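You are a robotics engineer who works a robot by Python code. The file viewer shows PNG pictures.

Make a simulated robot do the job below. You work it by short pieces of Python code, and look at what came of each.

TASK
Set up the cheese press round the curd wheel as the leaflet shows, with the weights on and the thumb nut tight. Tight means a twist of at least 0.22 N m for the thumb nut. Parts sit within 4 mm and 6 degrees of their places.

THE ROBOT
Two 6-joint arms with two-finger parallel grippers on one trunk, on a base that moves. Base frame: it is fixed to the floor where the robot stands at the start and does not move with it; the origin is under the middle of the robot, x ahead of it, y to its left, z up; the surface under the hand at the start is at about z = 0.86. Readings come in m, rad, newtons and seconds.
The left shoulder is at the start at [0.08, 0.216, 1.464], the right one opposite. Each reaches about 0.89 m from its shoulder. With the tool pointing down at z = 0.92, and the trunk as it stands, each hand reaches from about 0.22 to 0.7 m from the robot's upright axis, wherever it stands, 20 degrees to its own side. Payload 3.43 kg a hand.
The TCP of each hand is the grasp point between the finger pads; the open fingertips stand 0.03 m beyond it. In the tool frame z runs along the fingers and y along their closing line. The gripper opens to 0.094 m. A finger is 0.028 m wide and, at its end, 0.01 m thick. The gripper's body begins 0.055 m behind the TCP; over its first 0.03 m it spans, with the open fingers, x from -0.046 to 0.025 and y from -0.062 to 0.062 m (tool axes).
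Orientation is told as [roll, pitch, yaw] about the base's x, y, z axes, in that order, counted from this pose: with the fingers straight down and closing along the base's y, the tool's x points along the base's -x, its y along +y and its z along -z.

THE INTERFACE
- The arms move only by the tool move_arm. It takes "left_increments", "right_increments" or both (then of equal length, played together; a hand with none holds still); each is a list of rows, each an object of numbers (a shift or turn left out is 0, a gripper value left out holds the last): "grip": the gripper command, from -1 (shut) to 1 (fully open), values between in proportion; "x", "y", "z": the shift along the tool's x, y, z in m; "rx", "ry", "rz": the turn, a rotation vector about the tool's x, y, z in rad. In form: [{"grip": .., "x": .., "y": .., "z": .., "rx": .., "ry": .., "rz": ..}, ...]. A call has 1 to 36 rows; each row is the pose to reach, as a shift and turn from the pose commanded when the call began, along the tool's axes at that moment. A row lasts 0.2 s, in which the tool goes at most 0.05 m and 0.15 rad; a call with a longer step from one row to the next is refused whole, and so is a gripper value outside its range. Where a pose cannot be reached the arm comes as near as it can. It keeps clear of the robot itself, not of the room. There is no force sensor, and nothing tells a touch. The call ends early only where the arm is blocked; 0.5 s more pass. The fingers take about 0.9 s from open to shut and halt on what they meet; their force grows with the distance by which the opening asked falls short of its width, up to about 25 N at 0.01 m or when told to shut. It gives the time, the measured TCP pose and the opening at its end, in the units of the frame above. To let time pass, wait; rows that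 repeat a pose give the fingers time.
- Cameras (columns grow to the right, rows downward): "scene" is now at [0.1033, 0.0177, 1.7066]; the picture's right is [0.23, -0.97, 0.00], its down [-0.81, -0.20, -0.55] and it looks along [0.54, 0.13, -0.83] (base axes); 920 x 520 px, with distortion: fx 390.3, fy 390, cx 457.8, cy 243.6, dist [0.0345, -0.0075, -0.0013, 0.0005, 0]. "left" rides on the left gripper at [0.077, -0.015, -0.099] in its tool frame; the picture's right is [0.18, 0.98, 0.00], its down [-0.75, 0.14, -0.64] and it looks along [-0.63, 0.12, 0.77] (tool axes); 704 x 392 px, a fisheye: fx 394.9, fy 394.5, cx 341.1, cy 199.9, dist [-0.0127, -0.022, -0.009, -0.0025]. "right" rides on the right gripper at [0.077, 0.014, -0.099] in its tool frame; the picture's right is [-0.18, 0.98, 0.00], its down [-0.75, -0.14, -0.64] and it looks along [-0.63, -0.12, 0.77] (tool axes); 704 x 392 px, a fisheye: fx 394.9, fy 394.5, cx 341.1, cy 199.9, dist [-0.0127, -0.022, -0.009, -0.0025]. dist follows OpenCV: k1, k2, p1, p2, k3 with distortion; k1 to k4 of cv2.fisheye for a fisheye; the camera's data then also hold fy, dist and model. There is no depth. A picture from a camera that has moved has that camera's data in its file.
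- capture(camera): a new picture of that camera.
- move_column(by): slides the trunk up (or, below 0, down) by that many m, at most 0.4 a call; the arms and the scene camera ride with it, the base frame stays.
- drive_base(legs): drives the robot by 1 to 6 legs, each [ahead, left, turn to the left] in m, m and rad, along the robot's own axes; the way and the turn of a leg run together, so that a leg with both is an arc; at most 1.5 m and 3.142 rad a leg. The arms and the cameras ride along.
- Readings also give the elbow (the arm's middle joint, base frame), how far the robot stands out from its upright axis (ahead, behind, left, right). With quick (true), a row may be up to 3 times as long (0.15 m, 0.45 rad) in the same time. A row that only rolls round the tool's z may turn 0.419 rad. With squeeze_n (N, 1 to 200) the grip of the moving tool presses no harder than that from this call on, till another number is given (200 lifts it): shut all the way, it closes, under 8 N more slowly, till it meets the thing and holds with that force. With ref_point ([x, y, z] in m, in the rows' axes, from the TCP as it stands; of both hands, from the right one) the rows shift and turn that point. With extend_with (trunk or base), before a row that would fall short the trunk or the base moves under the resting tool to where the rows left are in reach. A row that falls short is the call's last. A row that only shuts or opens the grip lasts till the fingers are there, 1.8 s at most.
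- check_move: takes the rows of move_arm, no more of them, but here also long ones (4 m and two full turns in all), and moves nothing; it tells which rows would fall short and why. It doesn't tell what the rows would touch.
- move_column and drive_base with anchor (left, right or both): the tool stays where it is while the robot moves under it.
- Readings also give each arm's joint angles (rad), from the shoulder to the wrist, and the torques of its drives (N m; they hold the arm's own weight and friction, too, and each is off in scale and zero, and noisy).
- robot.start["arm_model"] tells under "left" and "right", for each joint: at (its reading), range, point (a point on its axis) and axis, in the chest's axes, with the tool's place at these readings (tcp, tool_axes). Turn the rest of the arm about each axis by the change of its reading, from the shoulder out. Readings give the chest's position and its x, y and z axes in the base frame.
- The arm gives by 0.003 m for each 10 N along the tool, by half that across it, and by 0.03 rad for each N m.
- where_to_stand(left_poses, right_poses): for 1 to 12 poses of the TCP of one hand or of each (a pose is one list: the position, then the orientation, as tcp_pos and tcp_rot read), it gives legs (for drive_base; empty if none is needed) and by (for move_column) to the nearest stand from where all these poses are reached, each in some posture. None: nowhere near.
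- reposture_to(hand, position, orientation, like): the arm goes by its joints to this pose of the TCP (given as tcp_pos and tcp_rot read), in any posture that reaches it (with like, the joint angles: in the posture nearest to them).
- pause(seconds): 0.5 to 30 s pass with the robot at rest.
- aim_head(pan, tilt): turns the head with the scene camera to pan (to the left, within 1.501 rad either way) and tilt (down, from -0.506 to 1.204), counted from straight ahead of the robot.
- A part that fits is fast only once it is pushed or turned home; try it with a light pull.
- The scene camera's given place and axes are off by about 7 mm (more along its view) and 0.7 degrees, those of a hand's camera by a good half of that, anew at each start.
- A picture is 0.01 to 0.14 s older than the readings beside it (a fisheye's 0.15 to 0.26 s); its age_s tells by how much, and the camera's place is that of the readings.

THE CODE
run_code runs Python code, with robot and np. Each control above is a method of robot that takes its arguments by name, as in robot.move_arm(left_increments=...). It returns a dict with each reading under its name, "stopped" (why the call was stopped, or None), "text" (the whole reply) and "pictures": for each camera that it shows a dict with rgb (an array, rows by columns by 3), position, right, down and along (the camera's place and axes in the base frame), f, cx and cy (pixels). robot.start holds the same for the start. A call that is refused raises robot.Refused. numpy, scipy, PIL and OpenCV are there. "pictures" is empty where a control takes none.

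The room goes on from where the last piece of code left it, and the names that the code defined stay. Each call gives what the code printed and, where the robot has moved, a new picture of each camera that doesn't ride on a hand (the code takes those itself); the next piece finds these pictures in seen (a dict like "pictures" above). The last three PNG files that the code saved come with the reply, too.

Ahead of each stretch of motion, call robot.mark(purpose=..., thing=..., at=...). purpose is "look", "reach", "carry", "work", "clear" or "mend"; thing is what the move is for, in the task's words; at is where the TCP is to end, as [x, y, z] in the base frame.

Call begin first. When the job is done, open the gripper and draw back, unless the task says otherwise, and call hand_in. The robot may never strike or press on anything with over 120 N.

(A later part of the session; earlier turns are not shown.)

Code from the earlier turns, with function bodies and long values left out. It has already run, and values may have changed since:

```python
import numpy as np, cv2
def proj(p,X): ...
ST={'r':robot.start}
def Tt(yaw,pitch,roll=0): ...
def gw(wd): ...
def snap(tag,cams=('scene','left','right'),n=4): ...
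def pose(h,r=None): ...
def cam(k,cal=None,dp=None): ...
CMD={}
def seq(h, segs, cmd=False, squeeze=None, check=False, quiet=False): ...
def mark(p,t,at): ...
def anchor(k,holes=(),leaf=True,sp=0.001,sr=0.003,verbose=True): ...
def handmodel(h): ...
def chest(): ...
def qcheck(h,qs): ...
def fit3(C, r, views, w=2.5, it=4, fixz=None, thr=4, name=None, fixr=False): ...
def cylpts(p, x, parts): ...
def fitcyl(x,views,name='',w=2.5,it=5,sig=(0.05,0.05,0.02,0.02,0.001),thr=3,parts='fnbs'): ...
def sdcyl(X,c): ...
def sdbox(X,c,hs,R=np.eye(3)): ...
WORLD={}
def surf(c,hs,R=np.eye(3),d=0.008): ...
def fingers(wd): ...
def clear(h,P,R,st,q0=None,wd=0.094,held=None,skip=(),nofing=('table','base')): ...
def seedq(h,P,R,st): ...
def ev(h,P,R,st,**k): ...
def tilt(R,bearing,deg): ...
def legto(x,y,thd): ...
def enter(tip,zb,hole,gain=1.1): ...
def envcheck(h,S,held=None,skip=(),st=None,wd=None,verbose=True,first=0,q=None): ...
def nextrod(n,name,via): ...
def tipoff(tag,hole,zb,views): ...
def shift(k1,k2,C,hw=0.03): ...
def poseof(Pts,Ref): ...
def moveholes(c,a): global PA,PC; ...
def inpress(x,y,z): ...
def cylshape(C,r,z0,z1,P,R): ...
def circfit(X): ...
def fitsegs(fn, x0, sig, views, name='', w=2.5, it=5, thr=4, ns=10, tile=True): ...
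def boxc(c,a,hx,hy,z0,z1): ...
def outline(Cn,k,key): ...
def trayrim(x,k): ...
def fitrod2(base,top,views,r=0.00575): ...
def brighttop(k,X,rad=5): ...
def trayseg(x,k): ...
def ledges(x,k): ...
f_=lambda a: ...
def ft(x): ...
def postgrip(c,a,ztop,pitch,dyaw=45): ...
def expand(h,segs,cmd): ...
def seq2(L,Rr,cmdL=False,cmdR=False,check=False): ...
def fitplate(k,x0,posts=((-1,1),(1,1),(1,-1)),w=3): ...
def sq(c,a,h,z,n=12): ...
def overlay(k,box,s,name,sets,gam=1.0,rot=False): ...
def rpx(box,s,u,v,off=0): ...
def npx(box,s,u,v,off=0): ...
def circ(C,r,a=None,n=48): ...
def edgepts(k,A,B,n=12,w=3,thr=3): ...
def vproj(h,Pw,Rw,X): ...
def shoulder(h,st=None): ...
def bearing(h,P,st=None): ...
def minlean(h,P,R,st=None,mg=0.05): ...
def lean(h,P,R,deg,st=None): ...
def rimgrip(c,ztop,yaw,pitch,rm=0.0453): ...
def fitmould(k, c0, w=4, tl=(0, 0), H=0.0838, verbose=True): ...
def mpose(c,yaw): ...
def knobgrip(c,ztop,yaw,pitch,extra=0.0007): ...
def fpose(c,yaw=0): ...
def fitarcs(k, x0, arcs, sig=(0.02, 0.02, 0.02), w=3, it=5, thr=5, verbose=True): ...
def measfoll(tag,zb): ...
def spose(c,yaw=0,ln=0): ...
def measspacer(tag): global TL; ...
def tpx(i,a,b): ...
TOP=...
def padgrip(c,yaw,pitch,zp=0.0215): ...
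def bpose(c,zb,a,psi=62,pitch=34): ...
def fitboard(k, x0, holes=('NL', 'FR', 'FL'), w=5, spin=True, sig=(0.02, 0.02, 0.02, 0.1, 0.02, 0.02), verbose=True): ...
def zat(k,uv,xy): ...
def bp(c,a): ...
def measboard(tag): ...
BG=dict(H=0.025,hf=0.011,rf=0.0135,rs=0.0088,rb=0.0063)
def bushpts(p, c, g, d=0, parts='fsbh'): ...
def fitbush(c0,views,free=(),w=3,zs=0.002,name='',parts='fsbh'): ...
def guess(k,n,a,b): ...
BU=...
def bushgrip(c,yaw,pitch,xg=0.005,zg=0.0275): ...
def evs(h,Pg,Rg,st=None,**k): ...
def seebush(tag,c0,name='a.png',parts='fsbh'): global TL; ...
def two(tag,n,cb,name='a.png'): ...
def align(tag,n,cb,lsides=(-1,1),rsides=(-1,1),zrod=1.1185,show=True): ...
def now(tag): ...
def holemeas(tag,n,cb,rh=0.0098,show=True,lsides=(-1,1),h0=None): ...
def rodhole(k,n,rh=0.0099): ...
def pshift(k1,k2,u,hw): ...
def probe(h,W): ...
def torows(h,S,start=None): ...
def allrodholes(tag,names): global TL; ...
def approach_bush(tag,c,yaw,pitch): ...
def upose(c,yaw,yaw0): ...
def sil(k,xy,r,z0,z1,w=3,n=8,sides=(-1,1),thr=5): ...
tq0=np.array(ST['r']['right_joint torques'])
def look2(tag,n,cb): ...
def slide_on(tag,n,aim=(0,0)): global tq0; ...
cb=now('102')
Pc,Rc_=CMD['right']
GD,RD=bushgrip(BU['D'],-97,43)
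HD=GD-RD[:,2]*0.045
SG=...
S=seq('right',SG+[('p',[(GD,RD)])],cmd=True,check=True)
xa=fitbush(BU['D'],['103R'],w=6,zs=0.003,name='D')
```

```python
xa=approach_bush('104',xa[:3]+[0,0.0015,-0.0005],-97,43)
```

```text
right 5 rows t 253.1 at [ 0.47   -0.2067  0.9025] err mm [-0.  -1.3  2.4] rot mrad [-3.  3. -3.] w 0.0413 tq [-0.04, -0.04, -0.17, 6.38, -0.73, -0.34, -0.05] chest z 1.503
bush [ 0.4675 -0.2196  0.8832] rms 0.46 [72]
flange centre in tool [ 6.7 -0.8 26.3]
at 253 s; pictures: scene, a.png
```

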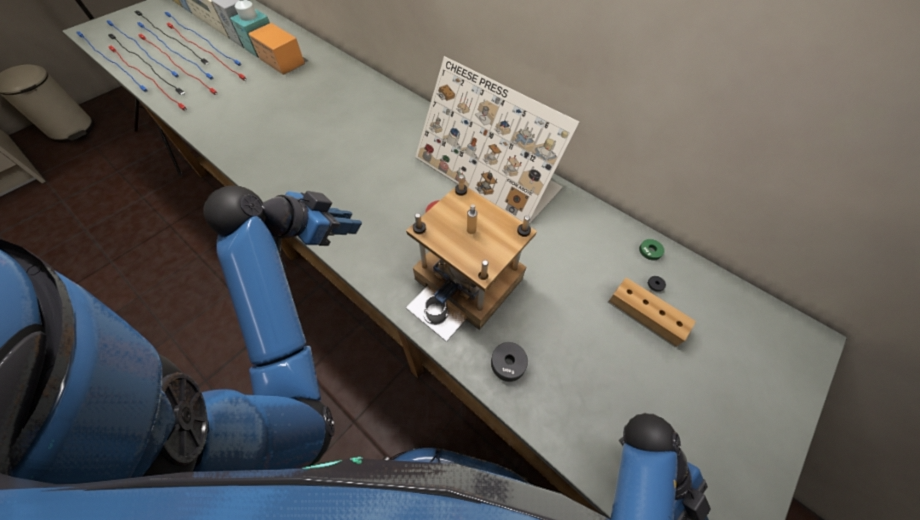

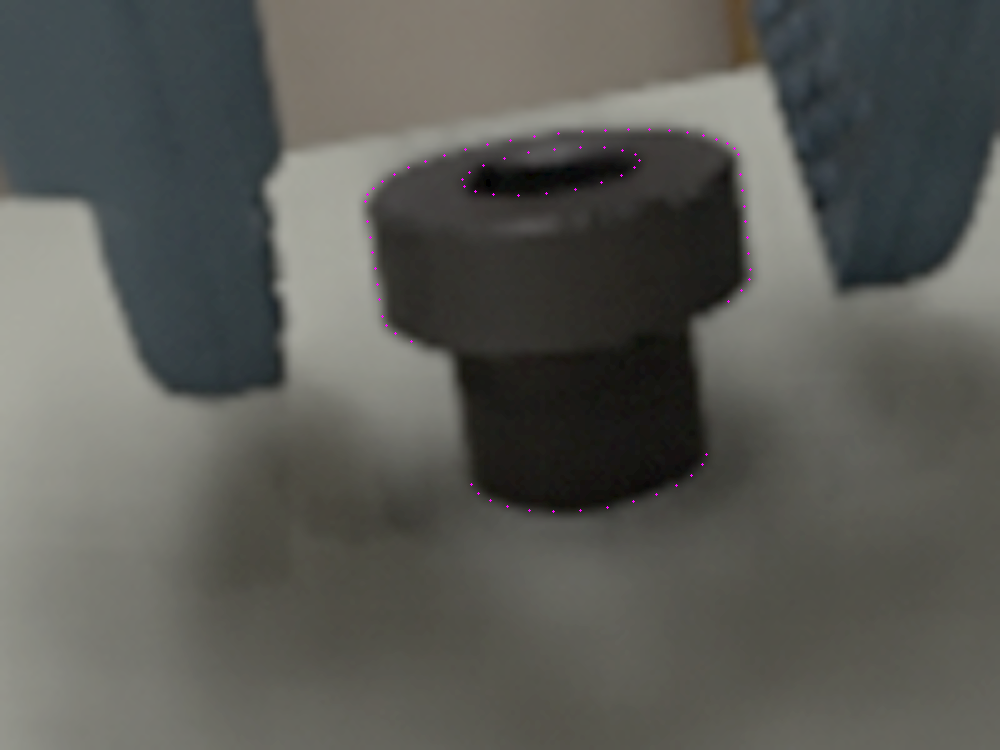

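```python
Pc,Rc_=CMD['right']
seq('right',[('p',[(Pc+Rc_@[0.0006,-0.0007,-0.0004],Rc_,gw(0.034))]),('g',-1),('w',1)],cmd=True,squeeze=12)
xa=seebush('105',xa,parts='fbh')
P_,R_=pose('right'); relb=xa[:3]-P_; WORLD.pop('bushD',None)
held=cylshape(xa[:3],0.014,xa[2]-0.0235,xa[2],P_,R_)
RCM=R_
T_=TOP['NR']; YN=48; Y0=-97
SG=[('p',[upose(xa[:3]+[0.005,0.025,0.035],Y0,Y0),upose((0.53,-0.10,0.945),-80,Y0),upose((0.63,0.06,1.01),-15,Y0),upose((0.585,0.21,1.14),35,Y0),upose(np.r_[T_[:2],1.17],YN,Y0)],dict(blend=[0.02,0.05,0.06,0.04],v=0.046,wv=0.14)),('p',[upose(np.r_[T_[:2],1.1185+0.0235+0.007],YN,Y0)],dict(v=0.01)),('w',1)]
S=seq('right',SG,cmd=True,check=True); envcheck('right',S,held=held,wd=0.027,first=1)
print([evs('right',*upose(np.r_[T_[:2],z],YN,Y0),wd=0.04,skip=('rNR','board')) for z in (1.15,1.08)])
```

```text
right 3 rows t 254.8 at [ 0.4689 -0.2056  0.9051] err mm [-0.5 -1.   5.1] rot mrad [-5.8  2.6 -3.4] w 0.0273 tq [-0.04, 0.13, -0.32, 6.45, -0.75, -0.39, -0.08] chest z 1.503
bush [ 0.4674 -0.2186  0.8861] rms 0.53 [55]
flange centre in tool [ 6.6  0.2 26.1]
27 rows: every row is in reach
clearance 66 91 100 110 114 114 116 120 126 133 140 148 148 138 128 119 101 88 68 35 23 28 25 18 12 10 10 min 9.6 ('rNR:fing/held', 25)
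['0.37/85(J2 0.06,y40,J4 2.20)', '0.51/75(J2 -0.03,y40,J4 2.06)']
at 255 s; pictures: scene, a.png
```

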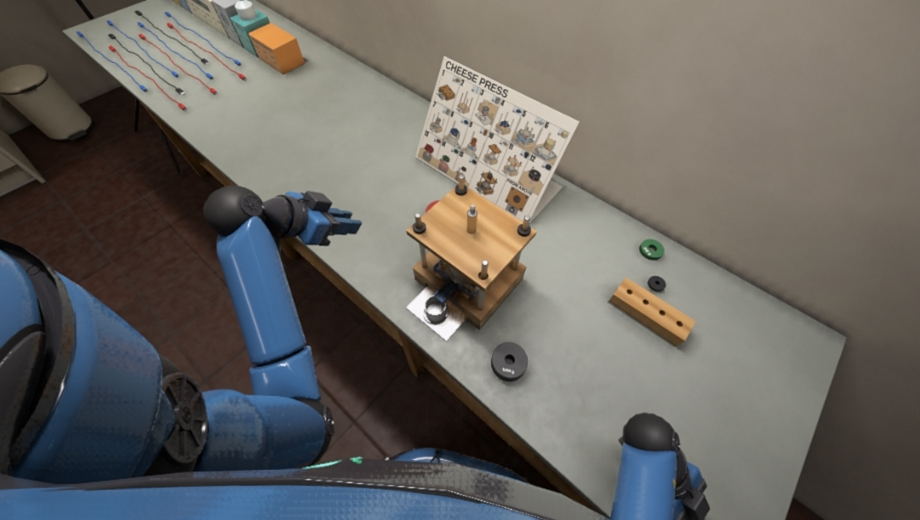

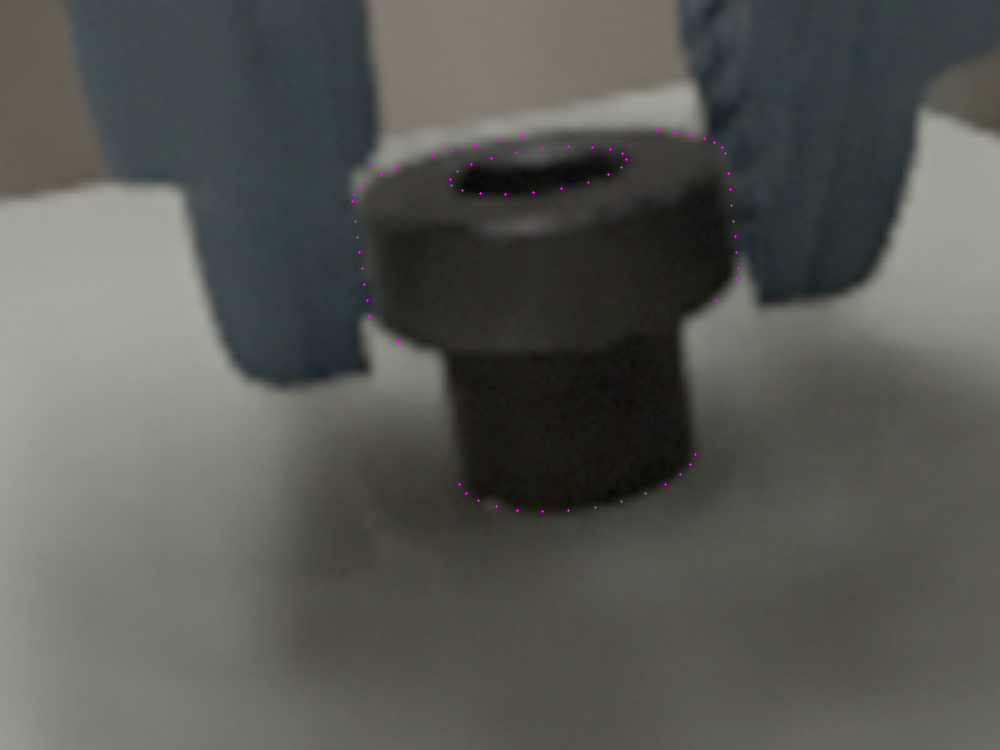

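```python
mark('carry','bush',upose(np.r_[T_[:2],1.08],YN,Y0)[0])
seq('right',SG,cmd=True)
cb=now('106'); print(cb); d=align('106','NR',cb)
```

```text
right 27 rows t 260.6 at [0.5237 0.2988 1.1703] err mm [-1.1  1.2  2.3] rot mrad [-4.2 -0.6 -2.8] w 0.0273 tq [0.09, 9.12, -0.33, 6.29, -0.23, 0.9, 0.02] chest z 1.503
[0.5325 0.3084 1.1513]
106R dir [-0.66  0.75] bush {-1: np.float64(-9.21), 1: np.float64(8.97)} rod {-1: np.float64(-4.56), 1: np.float64(7.13)} bush-rod 0.06
106L dir [0.71 0.7 ] bush {-1: np.float64(-6.28), 1: np.float64(11.52)} rod {-1: np.float64(-4.45), 1: np.float64(5.24)} bush-rod 2.23
bush - rod mm [1.63 1.52]  model [-1.  1.]
at 261 s; pictures: scene, a.png
```

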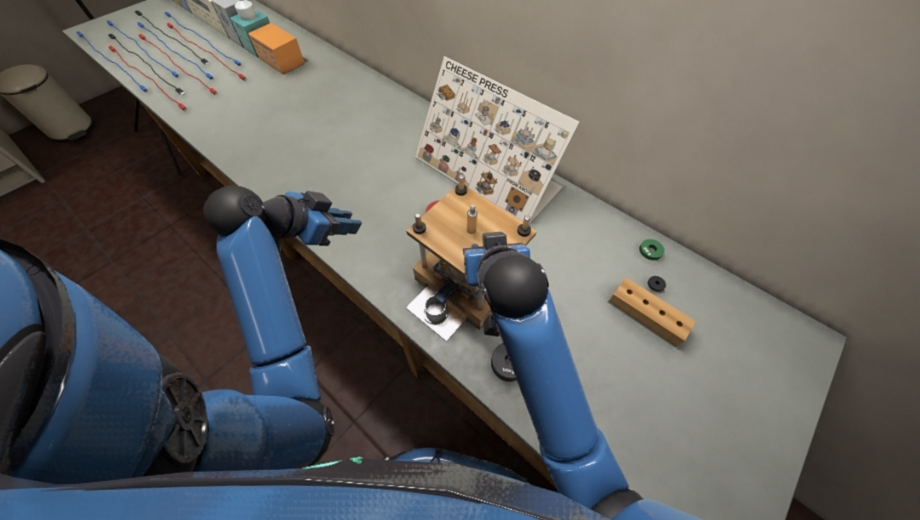

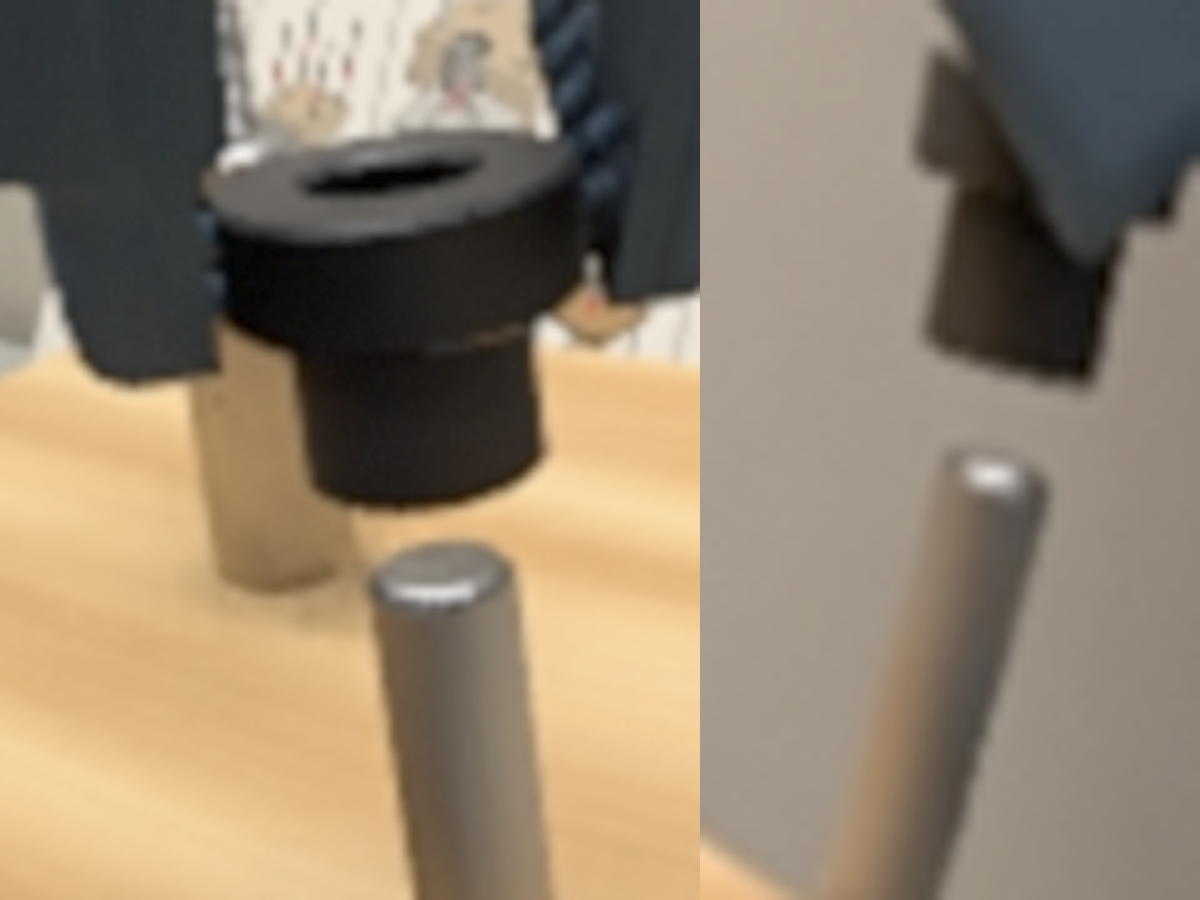

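```python
_sil2=sil
def sil(k,xy,r,z0,z1,w=3,n=8,sides=(-1,1),thr=5):
    s,o=_sil2(k,xy,r,z0,z1,w=w,n=n,sides=sides,thr=thr)
    if k[-1]=='L' and abs(r-0.00575)<1e-6 and len(sides)==2 and not abs(o[1]-o[-1]-0.0115)<0.0007: o[1]=o[-1]+0.0115
    return s,o
Pc,Rc_=CMD['right']
seq('right',[('p',[(Pc+[-0.0013,-0.001,-0.0062],Rc_)],dict(v=0.003)),('w',1)],cmd=True)
cb=slide_on('107','NR',(-0.0003,0))
```

```text
right 5 rows t 261.8 at [0.5239 0.2971 1.163 ] err mm [0.5 0.5 1.2] rot mrad [-3.7 -0.2 -0.5] w 0.0273 tq [-0.16, 8.89, -0.35, 6.91, -0.31, 0.86, -0.03] chest z 1.503
107R dir [-0.67  0.75] bush {-1: np.float64(-9.19), 1: np.float64(8.98)} rod {-1: np.float64(-5.78), 1: np.float64(5.8)} bush-rod -0.0
107L dir [0.72 0.7 ] bush {-1: np.float64(-6.61), 1: np.float64(11.42)} rod {-1: np.float64(-4.42), 1: np.float64(7.08)} bush-rod 0.06
bush - rod mm [0.04 0.04]  model [-0.8 -0.6]
right 4 rows t 262.8 at [0.5243 0.2968 1.1523] err mm [1.  0.2 2.5] rot mrad [-4.6  1.  -2.1] w 0.0273 tq [0.07, 8.69, -0.28, 6.8, -0.21, 0.87, -0.02] chest z 1.503
[ 0.23 -0.2   0.07 -0.11  0.1   0.01  0.01]
right 6 rows t 264.0 at [0.5256 0.2966 1.1164] err mm [2.3 0.  2.6] rot mrad [-1.5  1.  -1.5] w 0.0273 tq [-0.07, 8.19, -0.44, 7.03, -0.29, 0.87, 0.03] chest z 1.503
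[ 0.09 -0.7  -0.09  0.12  0.02  0.01  0.06]
[0.5343 0.3064 1.0974]
at 264 s; pictures: scene, a.png, b.png
```

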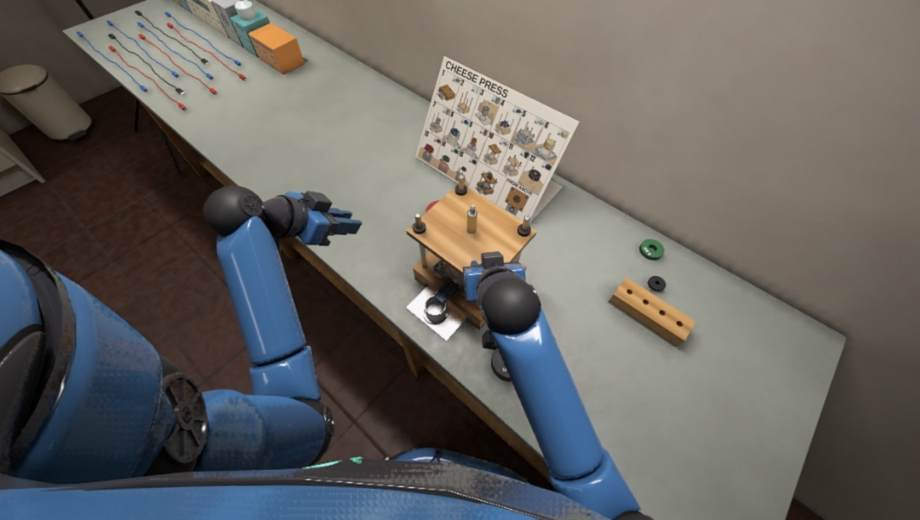

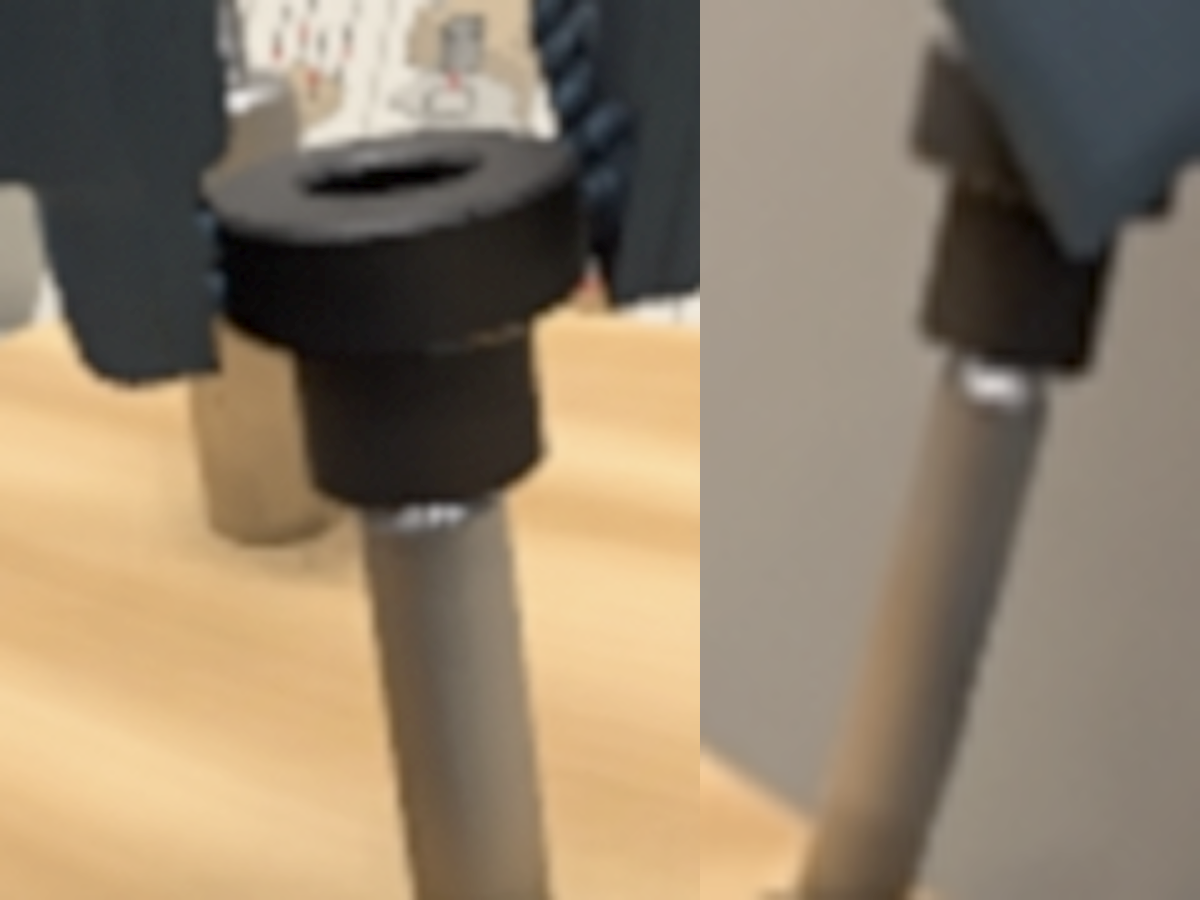

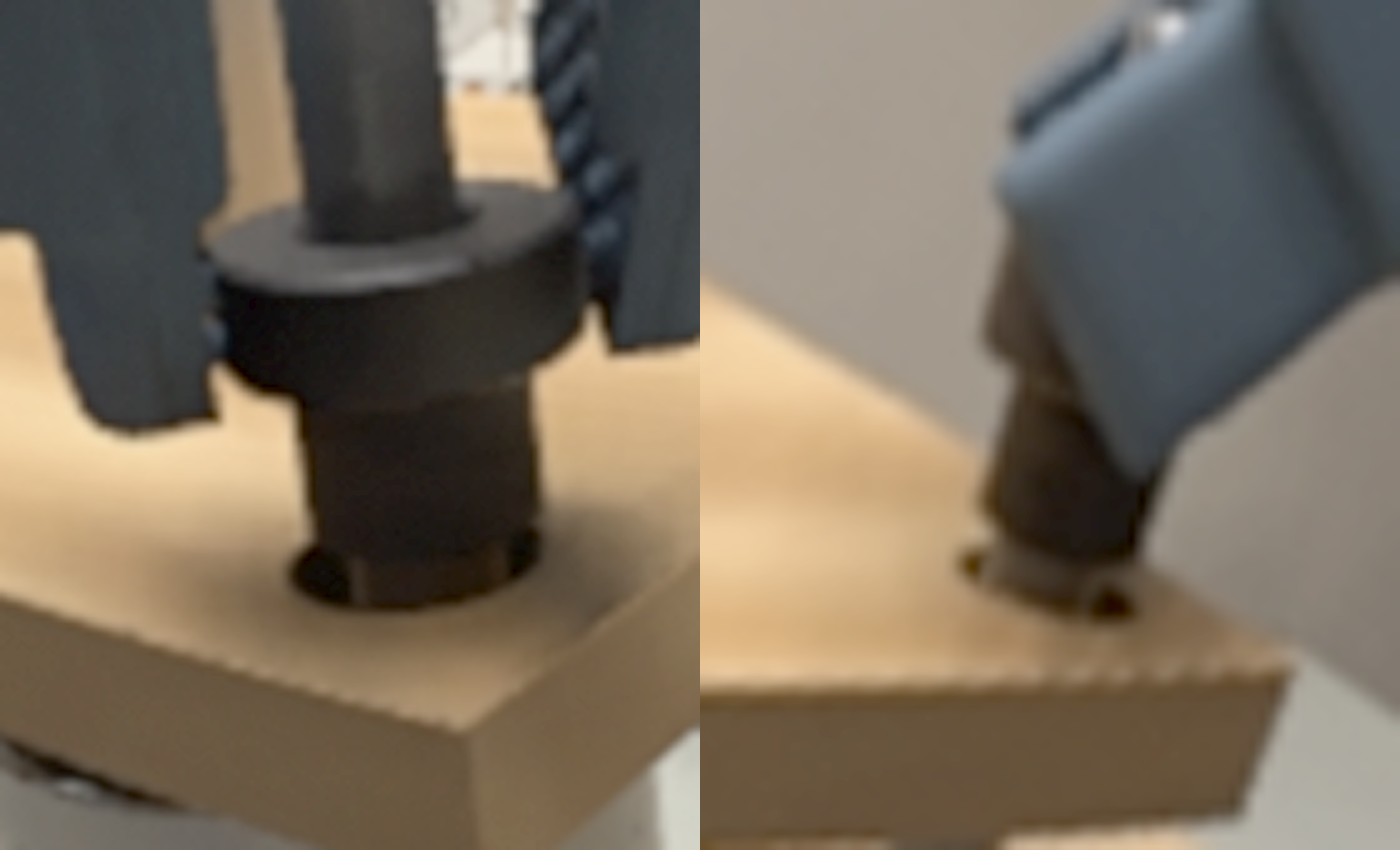

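```python
import inspect
print(pose('right')); print(CMD['right'])
print(tq0)
cb=now('108'); print(cb)
look2('108','NR',cb)
print(ST['r'].keys())
```

```text
(array([0.5256, 0.2966, 1.1164]), array([[-0.489 , -0.7398,  0.462 ],
       [-0.5399,  0.6728,  0.5058],
       [-0.6851, -0.0021, -0.7285]]))
(array([0.5233, 0.2966, 1.1138]), array([[-0.4875, -0.7408,  0.462 ],
       [-0.5396,  0.6717,  0.5076],
       [-0.6864, -0.0018, -0.7272]]))
[-0.16  8.89 -0.35  6.91 -0.31  0.86 -0.03]
[0.5343 0.3064 1.0974]
dict_keys(['stopped', 'text', 't', 'left_tcp_pos', 'left_tcp_rot', 'left_gripper_width', 'left_joint angles', 'left_joint torques', 'left_elbow', 'right_tcp_pos', 'right_tcp_rot', 'right_gripper_width', 'right_joint angles', 'right_joint torques', 'right_elbow', "right joints allow a turn about the tool's z of", 'trunk travel left (down, up)', 'robot x, y, heading', 'stands out', 'chest position', 'chest axes', 'head pan, tilt', 'pictures'])
at 264 s; pictures: b.png
```

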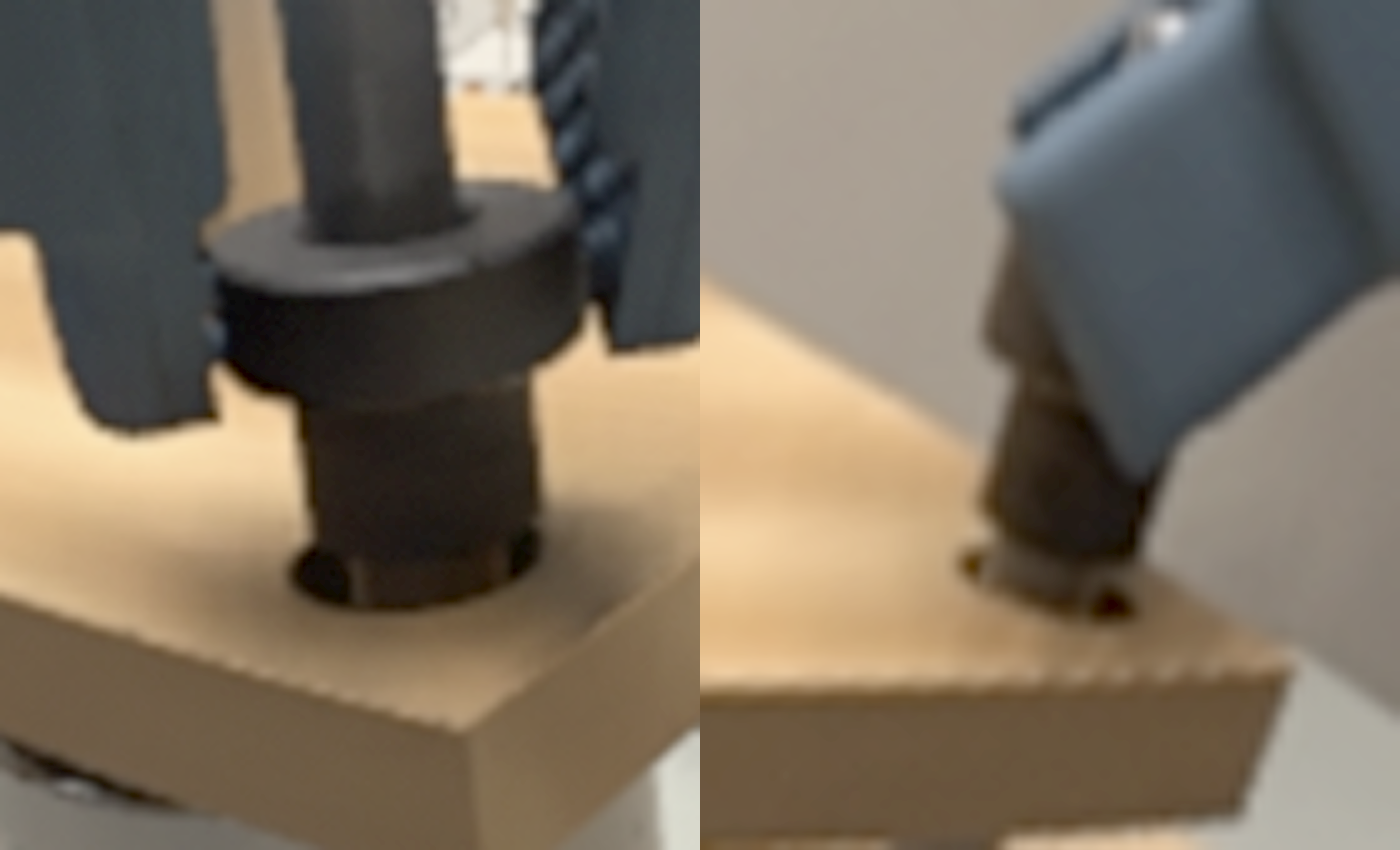

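```python
Pc,Rc_=CMD['right']
tq0=np.array(ST['r']['right_joint torques'])
d=np.array([-0.0007,0.0005,0])
seq('right',[('p',[(Pc+d+[0,0,-0.002],Rc_),(Pc+d+[0,0,-0.008],Rc_)],dict(v=0.005))],cmd=True)
print(np.round(np.array(ST['r']['right_joint torques'])-tq0,2), pose('right')[0])
cb=now('109'); print(cb)
look2('109','NR',cb)
```

```text
right 3 rows t 264.9 at [0.5235 0.2971 1.108 ] err mm [0.9 0.  2.3] rot mrad [-1.1 -4.7 -3.1] w 0.0273 tq [-1.5, 6.09, -0.43, 5.57, 0.31, 0.15, 0.0] chest z 1.5031
[-1.43 -2.1   0.01 -1.46  0.6  -0.72 -0.03] [0.5235 0.2971 1.108 ]
[0.5324 0.3068 1.0891]
at 265 s; pictures: scene, b.png
```

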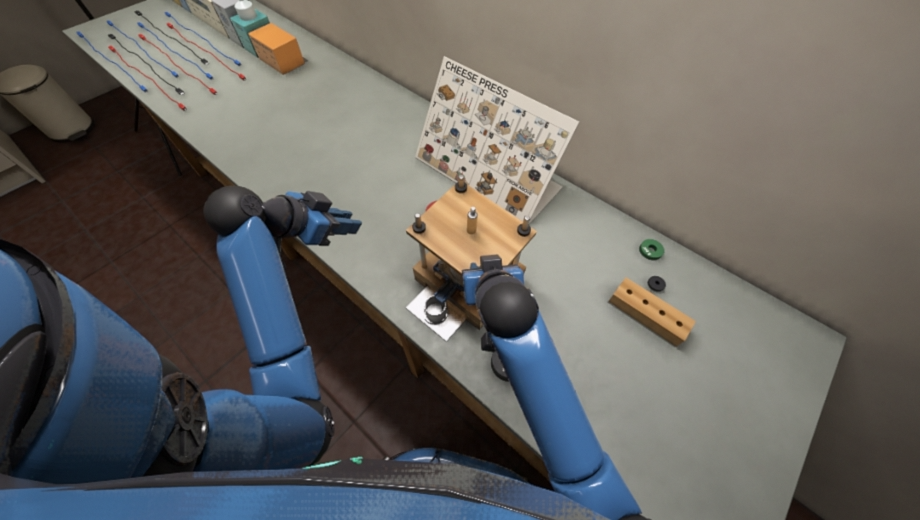

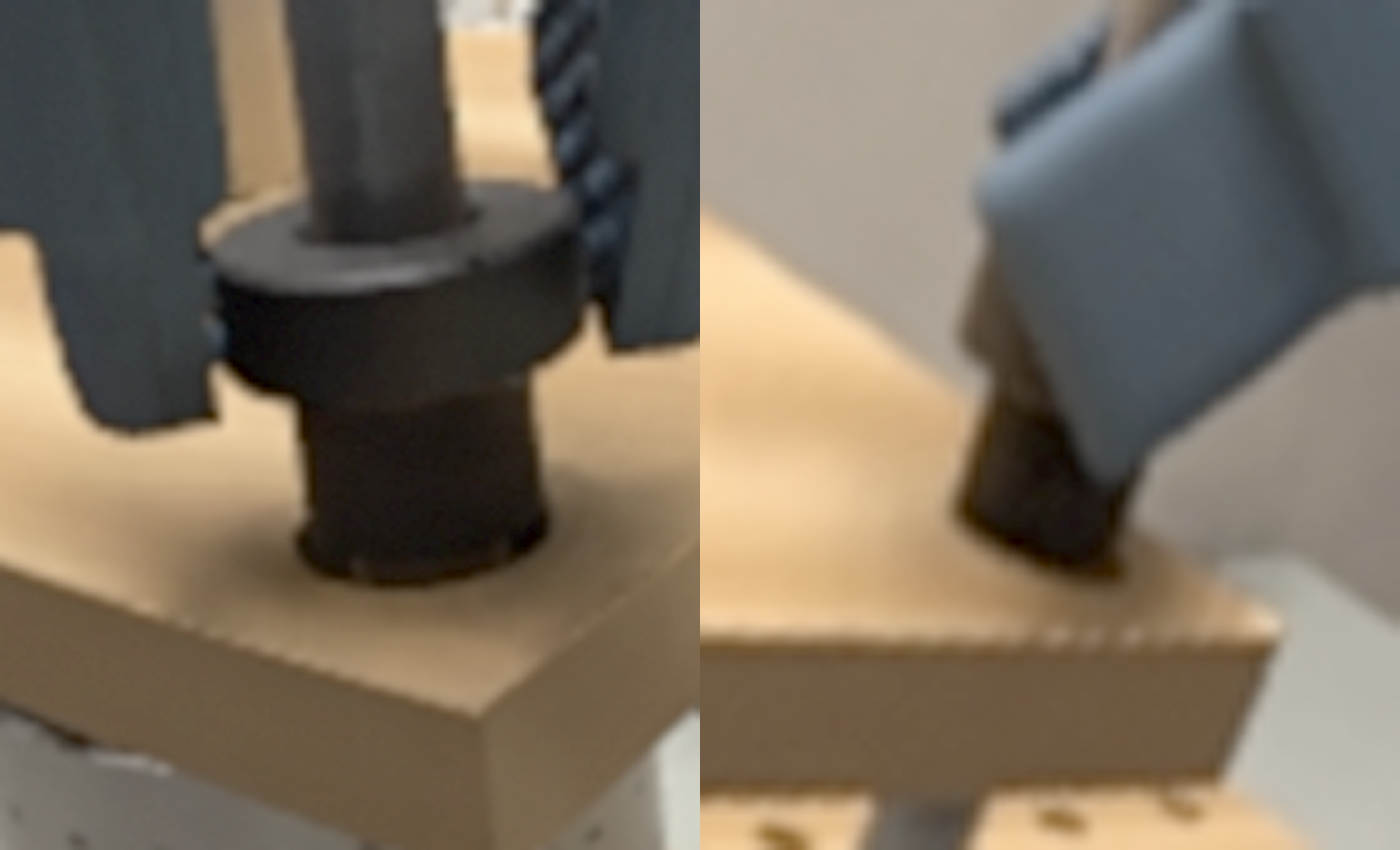

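```python
from PIL import Image
import cv2
a=overlay('108L',(150,60,650,330),3,None,[],rot=True,gam=0.7); b=overlay('109L',(150,60,650,330),3,None,[],rot=True,gam=0.7)
Image.fromarray(np.vstack([a,b])).save('a.png')
a=overlay('108R',(0,0,704,392),2,None,[],rot=True,gam=0.7); b=overlay('109R',(0,0,704,392),2,None,[],rot=True,gam=0.7)
Image.fromarray(np.vstack([a,b])).save('c.png')
```

```text
at 265 s; pictures: a.png, c.png
```

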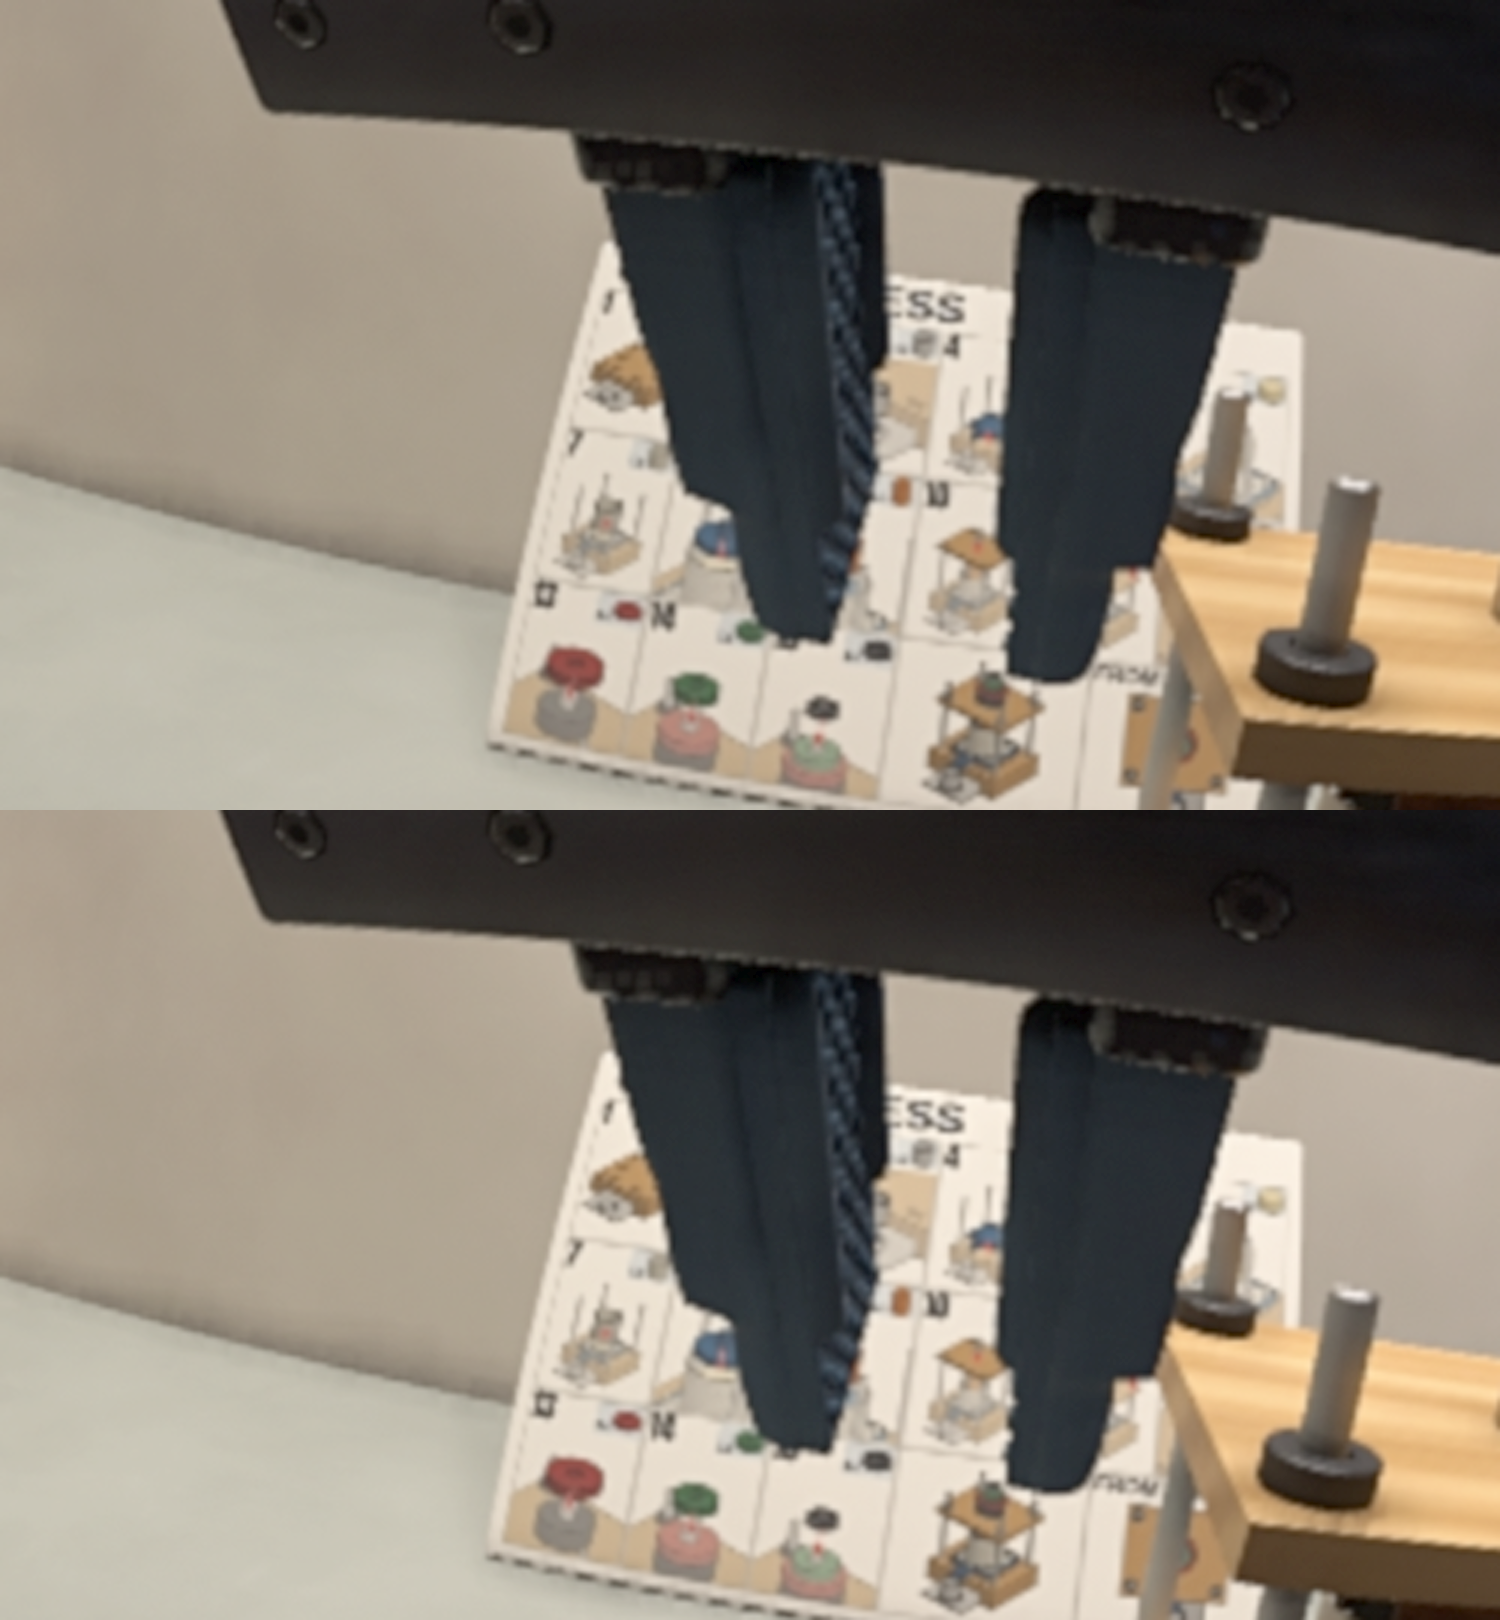

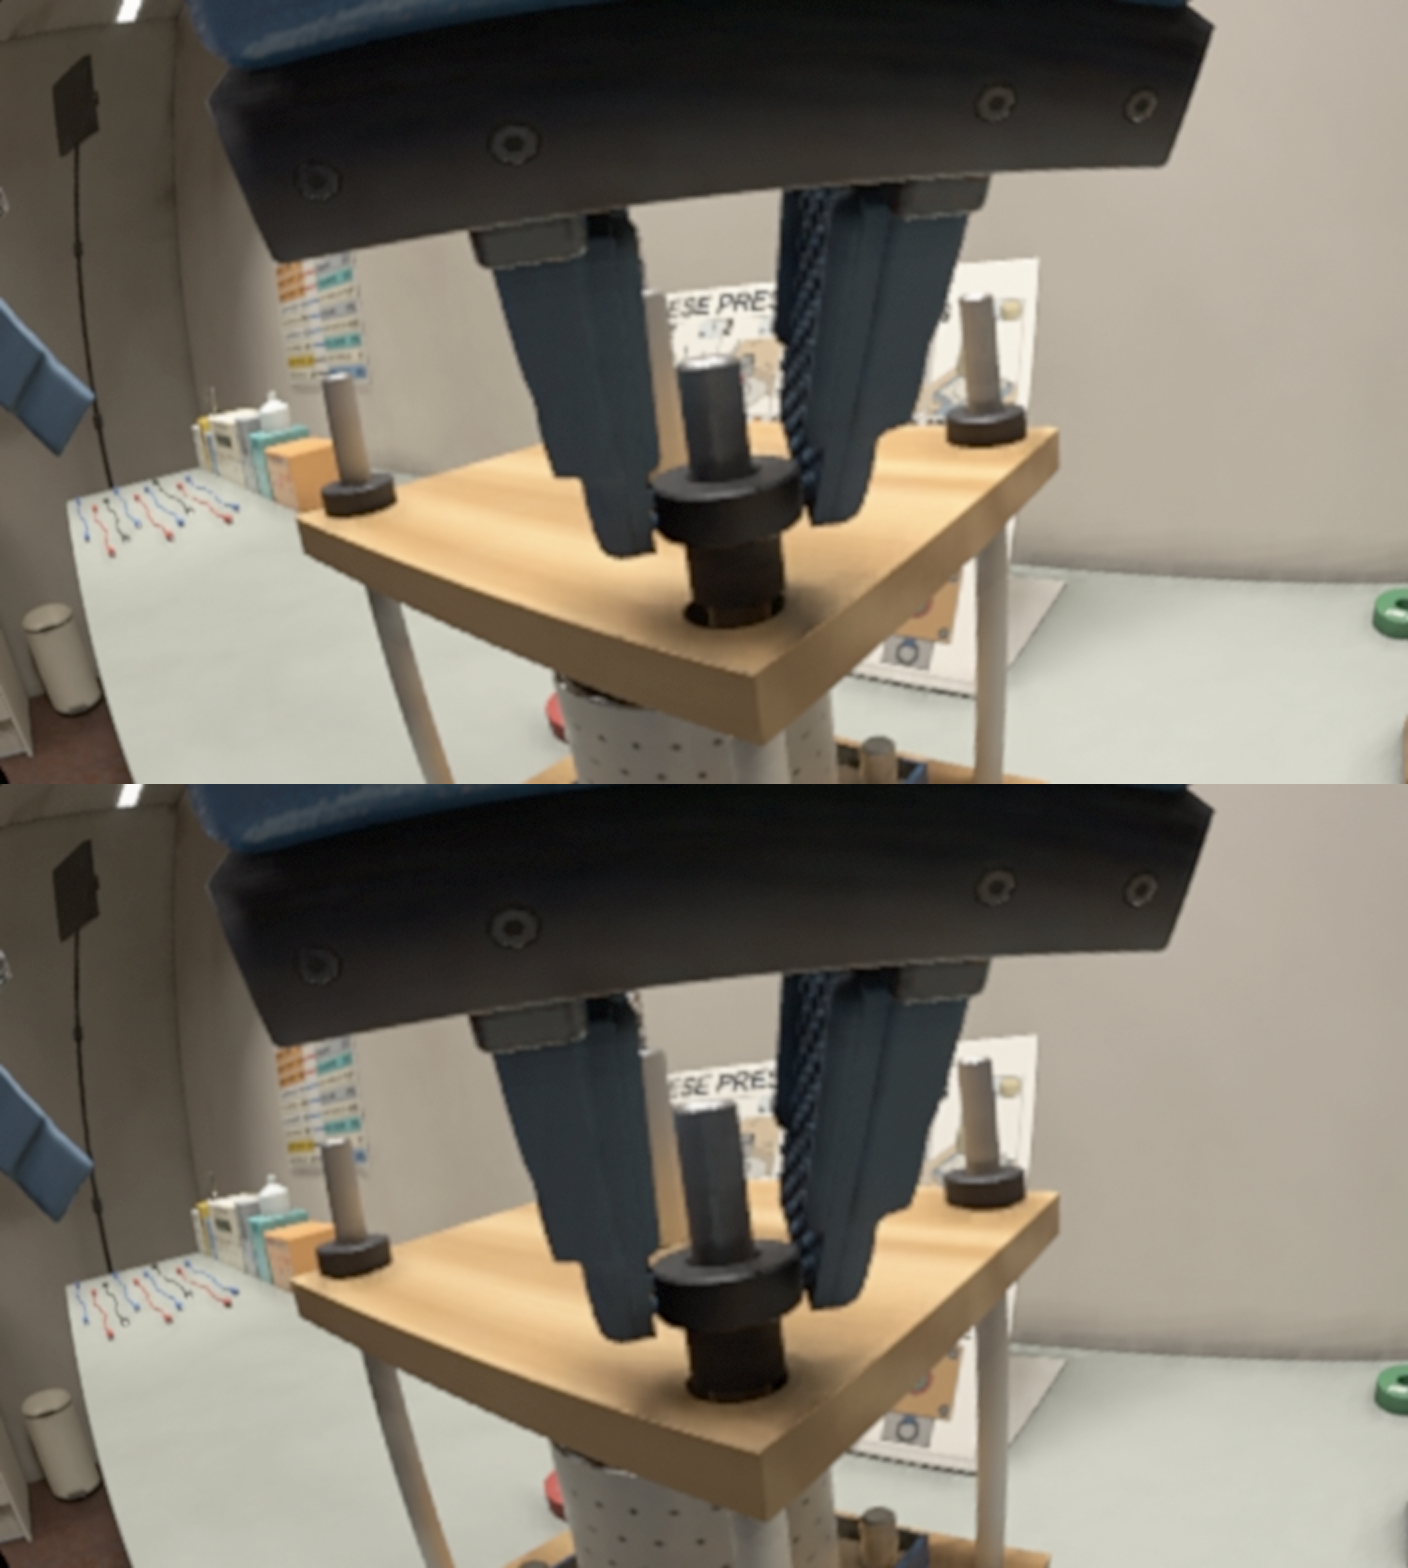

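```python
def crop(k,X,hw,hh,s,gam=0.5,sets=[]):
    u=np.round(proj(cam(k),np.array(X))).astype(int).ravel()
    return overlay(k,(u[0]-hw,u[1]-hh,u[0]+hw,u[1]+hh),s,None,sets,rot=True,gam=gam)
H=np.r_[TOP['NR'][:2],1.069]
r1=crop('108R',H,36,22,10); r2=crop('109R',H-[0,0,0.004],36,22,10)
l1=crop('108L',H,18,11,20); l2=crop('109L',H-[0,0,0.004],18,11,20)
Image.fromarray(np.vstack([np.hstack([r1,l1]),np.hstack([r2,l2])])).save('a.png')
for k in ('108R','108L'):
    p=cam(k); d=H-p['position']; print(k,p['position'],np.degrees(np.arctan2(d[1],d[0])),np.degrees(np.arctan2(-d[2],np.hypot(*d[:2]))),np.linalg.norm(d))
print(BU, BG)
```

```text
108R [0.4297 0.2131 1.132 ] 42.24998435040267 24.177444354919448 0.15377249408533916
108L [0.2878 0.5577 1.1614] -45.52930254968666 14.756180708847895 0.3626996674785142
{'A': array([0.751 , 0.3295, 0.882 ]), 'B': array([ 0.9055, -0.267 ,  0.882 ]), 'C': array([ 0.481 , -0.1295,  0.882 ]), 'D': array([ 0.467 , -0.221 ,  0.8825])} {'H': 0.0233, 'hf': 0.0092, 'rf': 0.01375, 'rs': 0.0091, 'rb': 0.0065}
at 265 s; pictures: a.png
```

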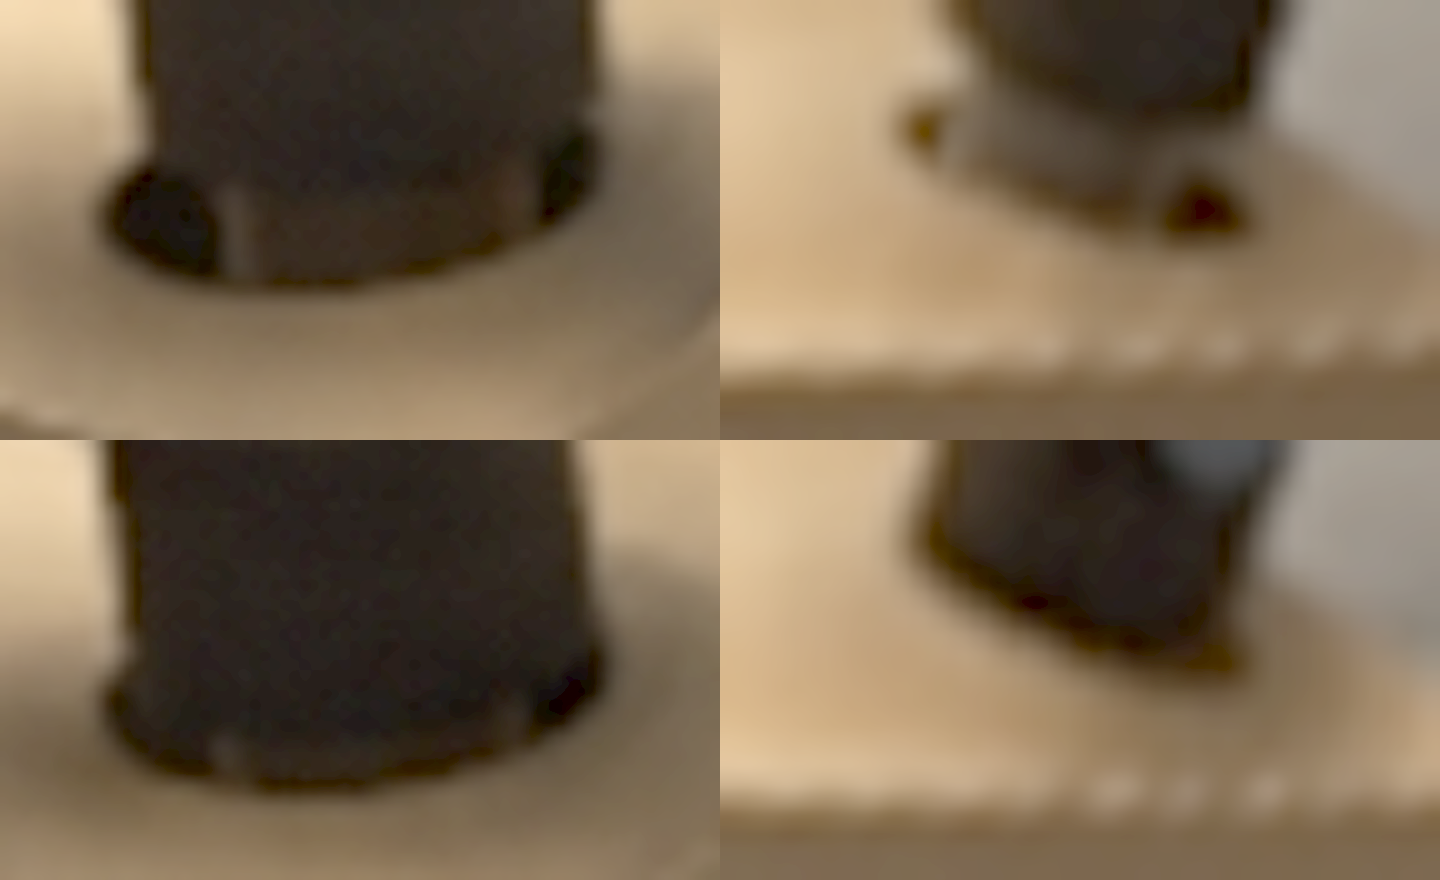

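```python
mark('mend','bush',[0.5245,0.2965,1.102])
Pc,Rc_=CMD['right']
fw=np.array([np.cos(np.radians(42)),np.sin(np.radians(42)),0]); rt=np.array([fw[1],-fw[0],0])
seq('right',[('p',[(Pc-0.0011*fw+0.0004*rt+[0,0,0.003],Rc_)],dict(v=0.006))],cmd=True)
print(np.round(np.array(ST['r']['right_joint torques'])-tq0,2), pose('right')[0])
cb=now('110'); print(cb)
look2('110','NR',cb)
r2=crop('110R',H,36,22,10); l2=crop('110L',H,18,11,20)
Image.fromarray(np.vstack([np.hstack([r1,l1]),np.hstack([r2,l2])])).save('a.png')
```

```text
right 1 rows t 265.4 at [0.5238 0.2973 1.1105] err mm [1.8 1.2 1.8] rot mrad [-3.8 -2.7 -1.3] w 0.0273 tq [-1.32, 6.47, -0.33, 7.06, 0.09, 0.2, -0.02] chest z 1.5025
[-1.25 -1.72  0.11  0.03  0.38 -0.67 -0.05] [0.5238 0.2973 1.1105]
[0.5326 0.307  1.0915]
at 265 s; pictures: scene, b.png, a.png
```

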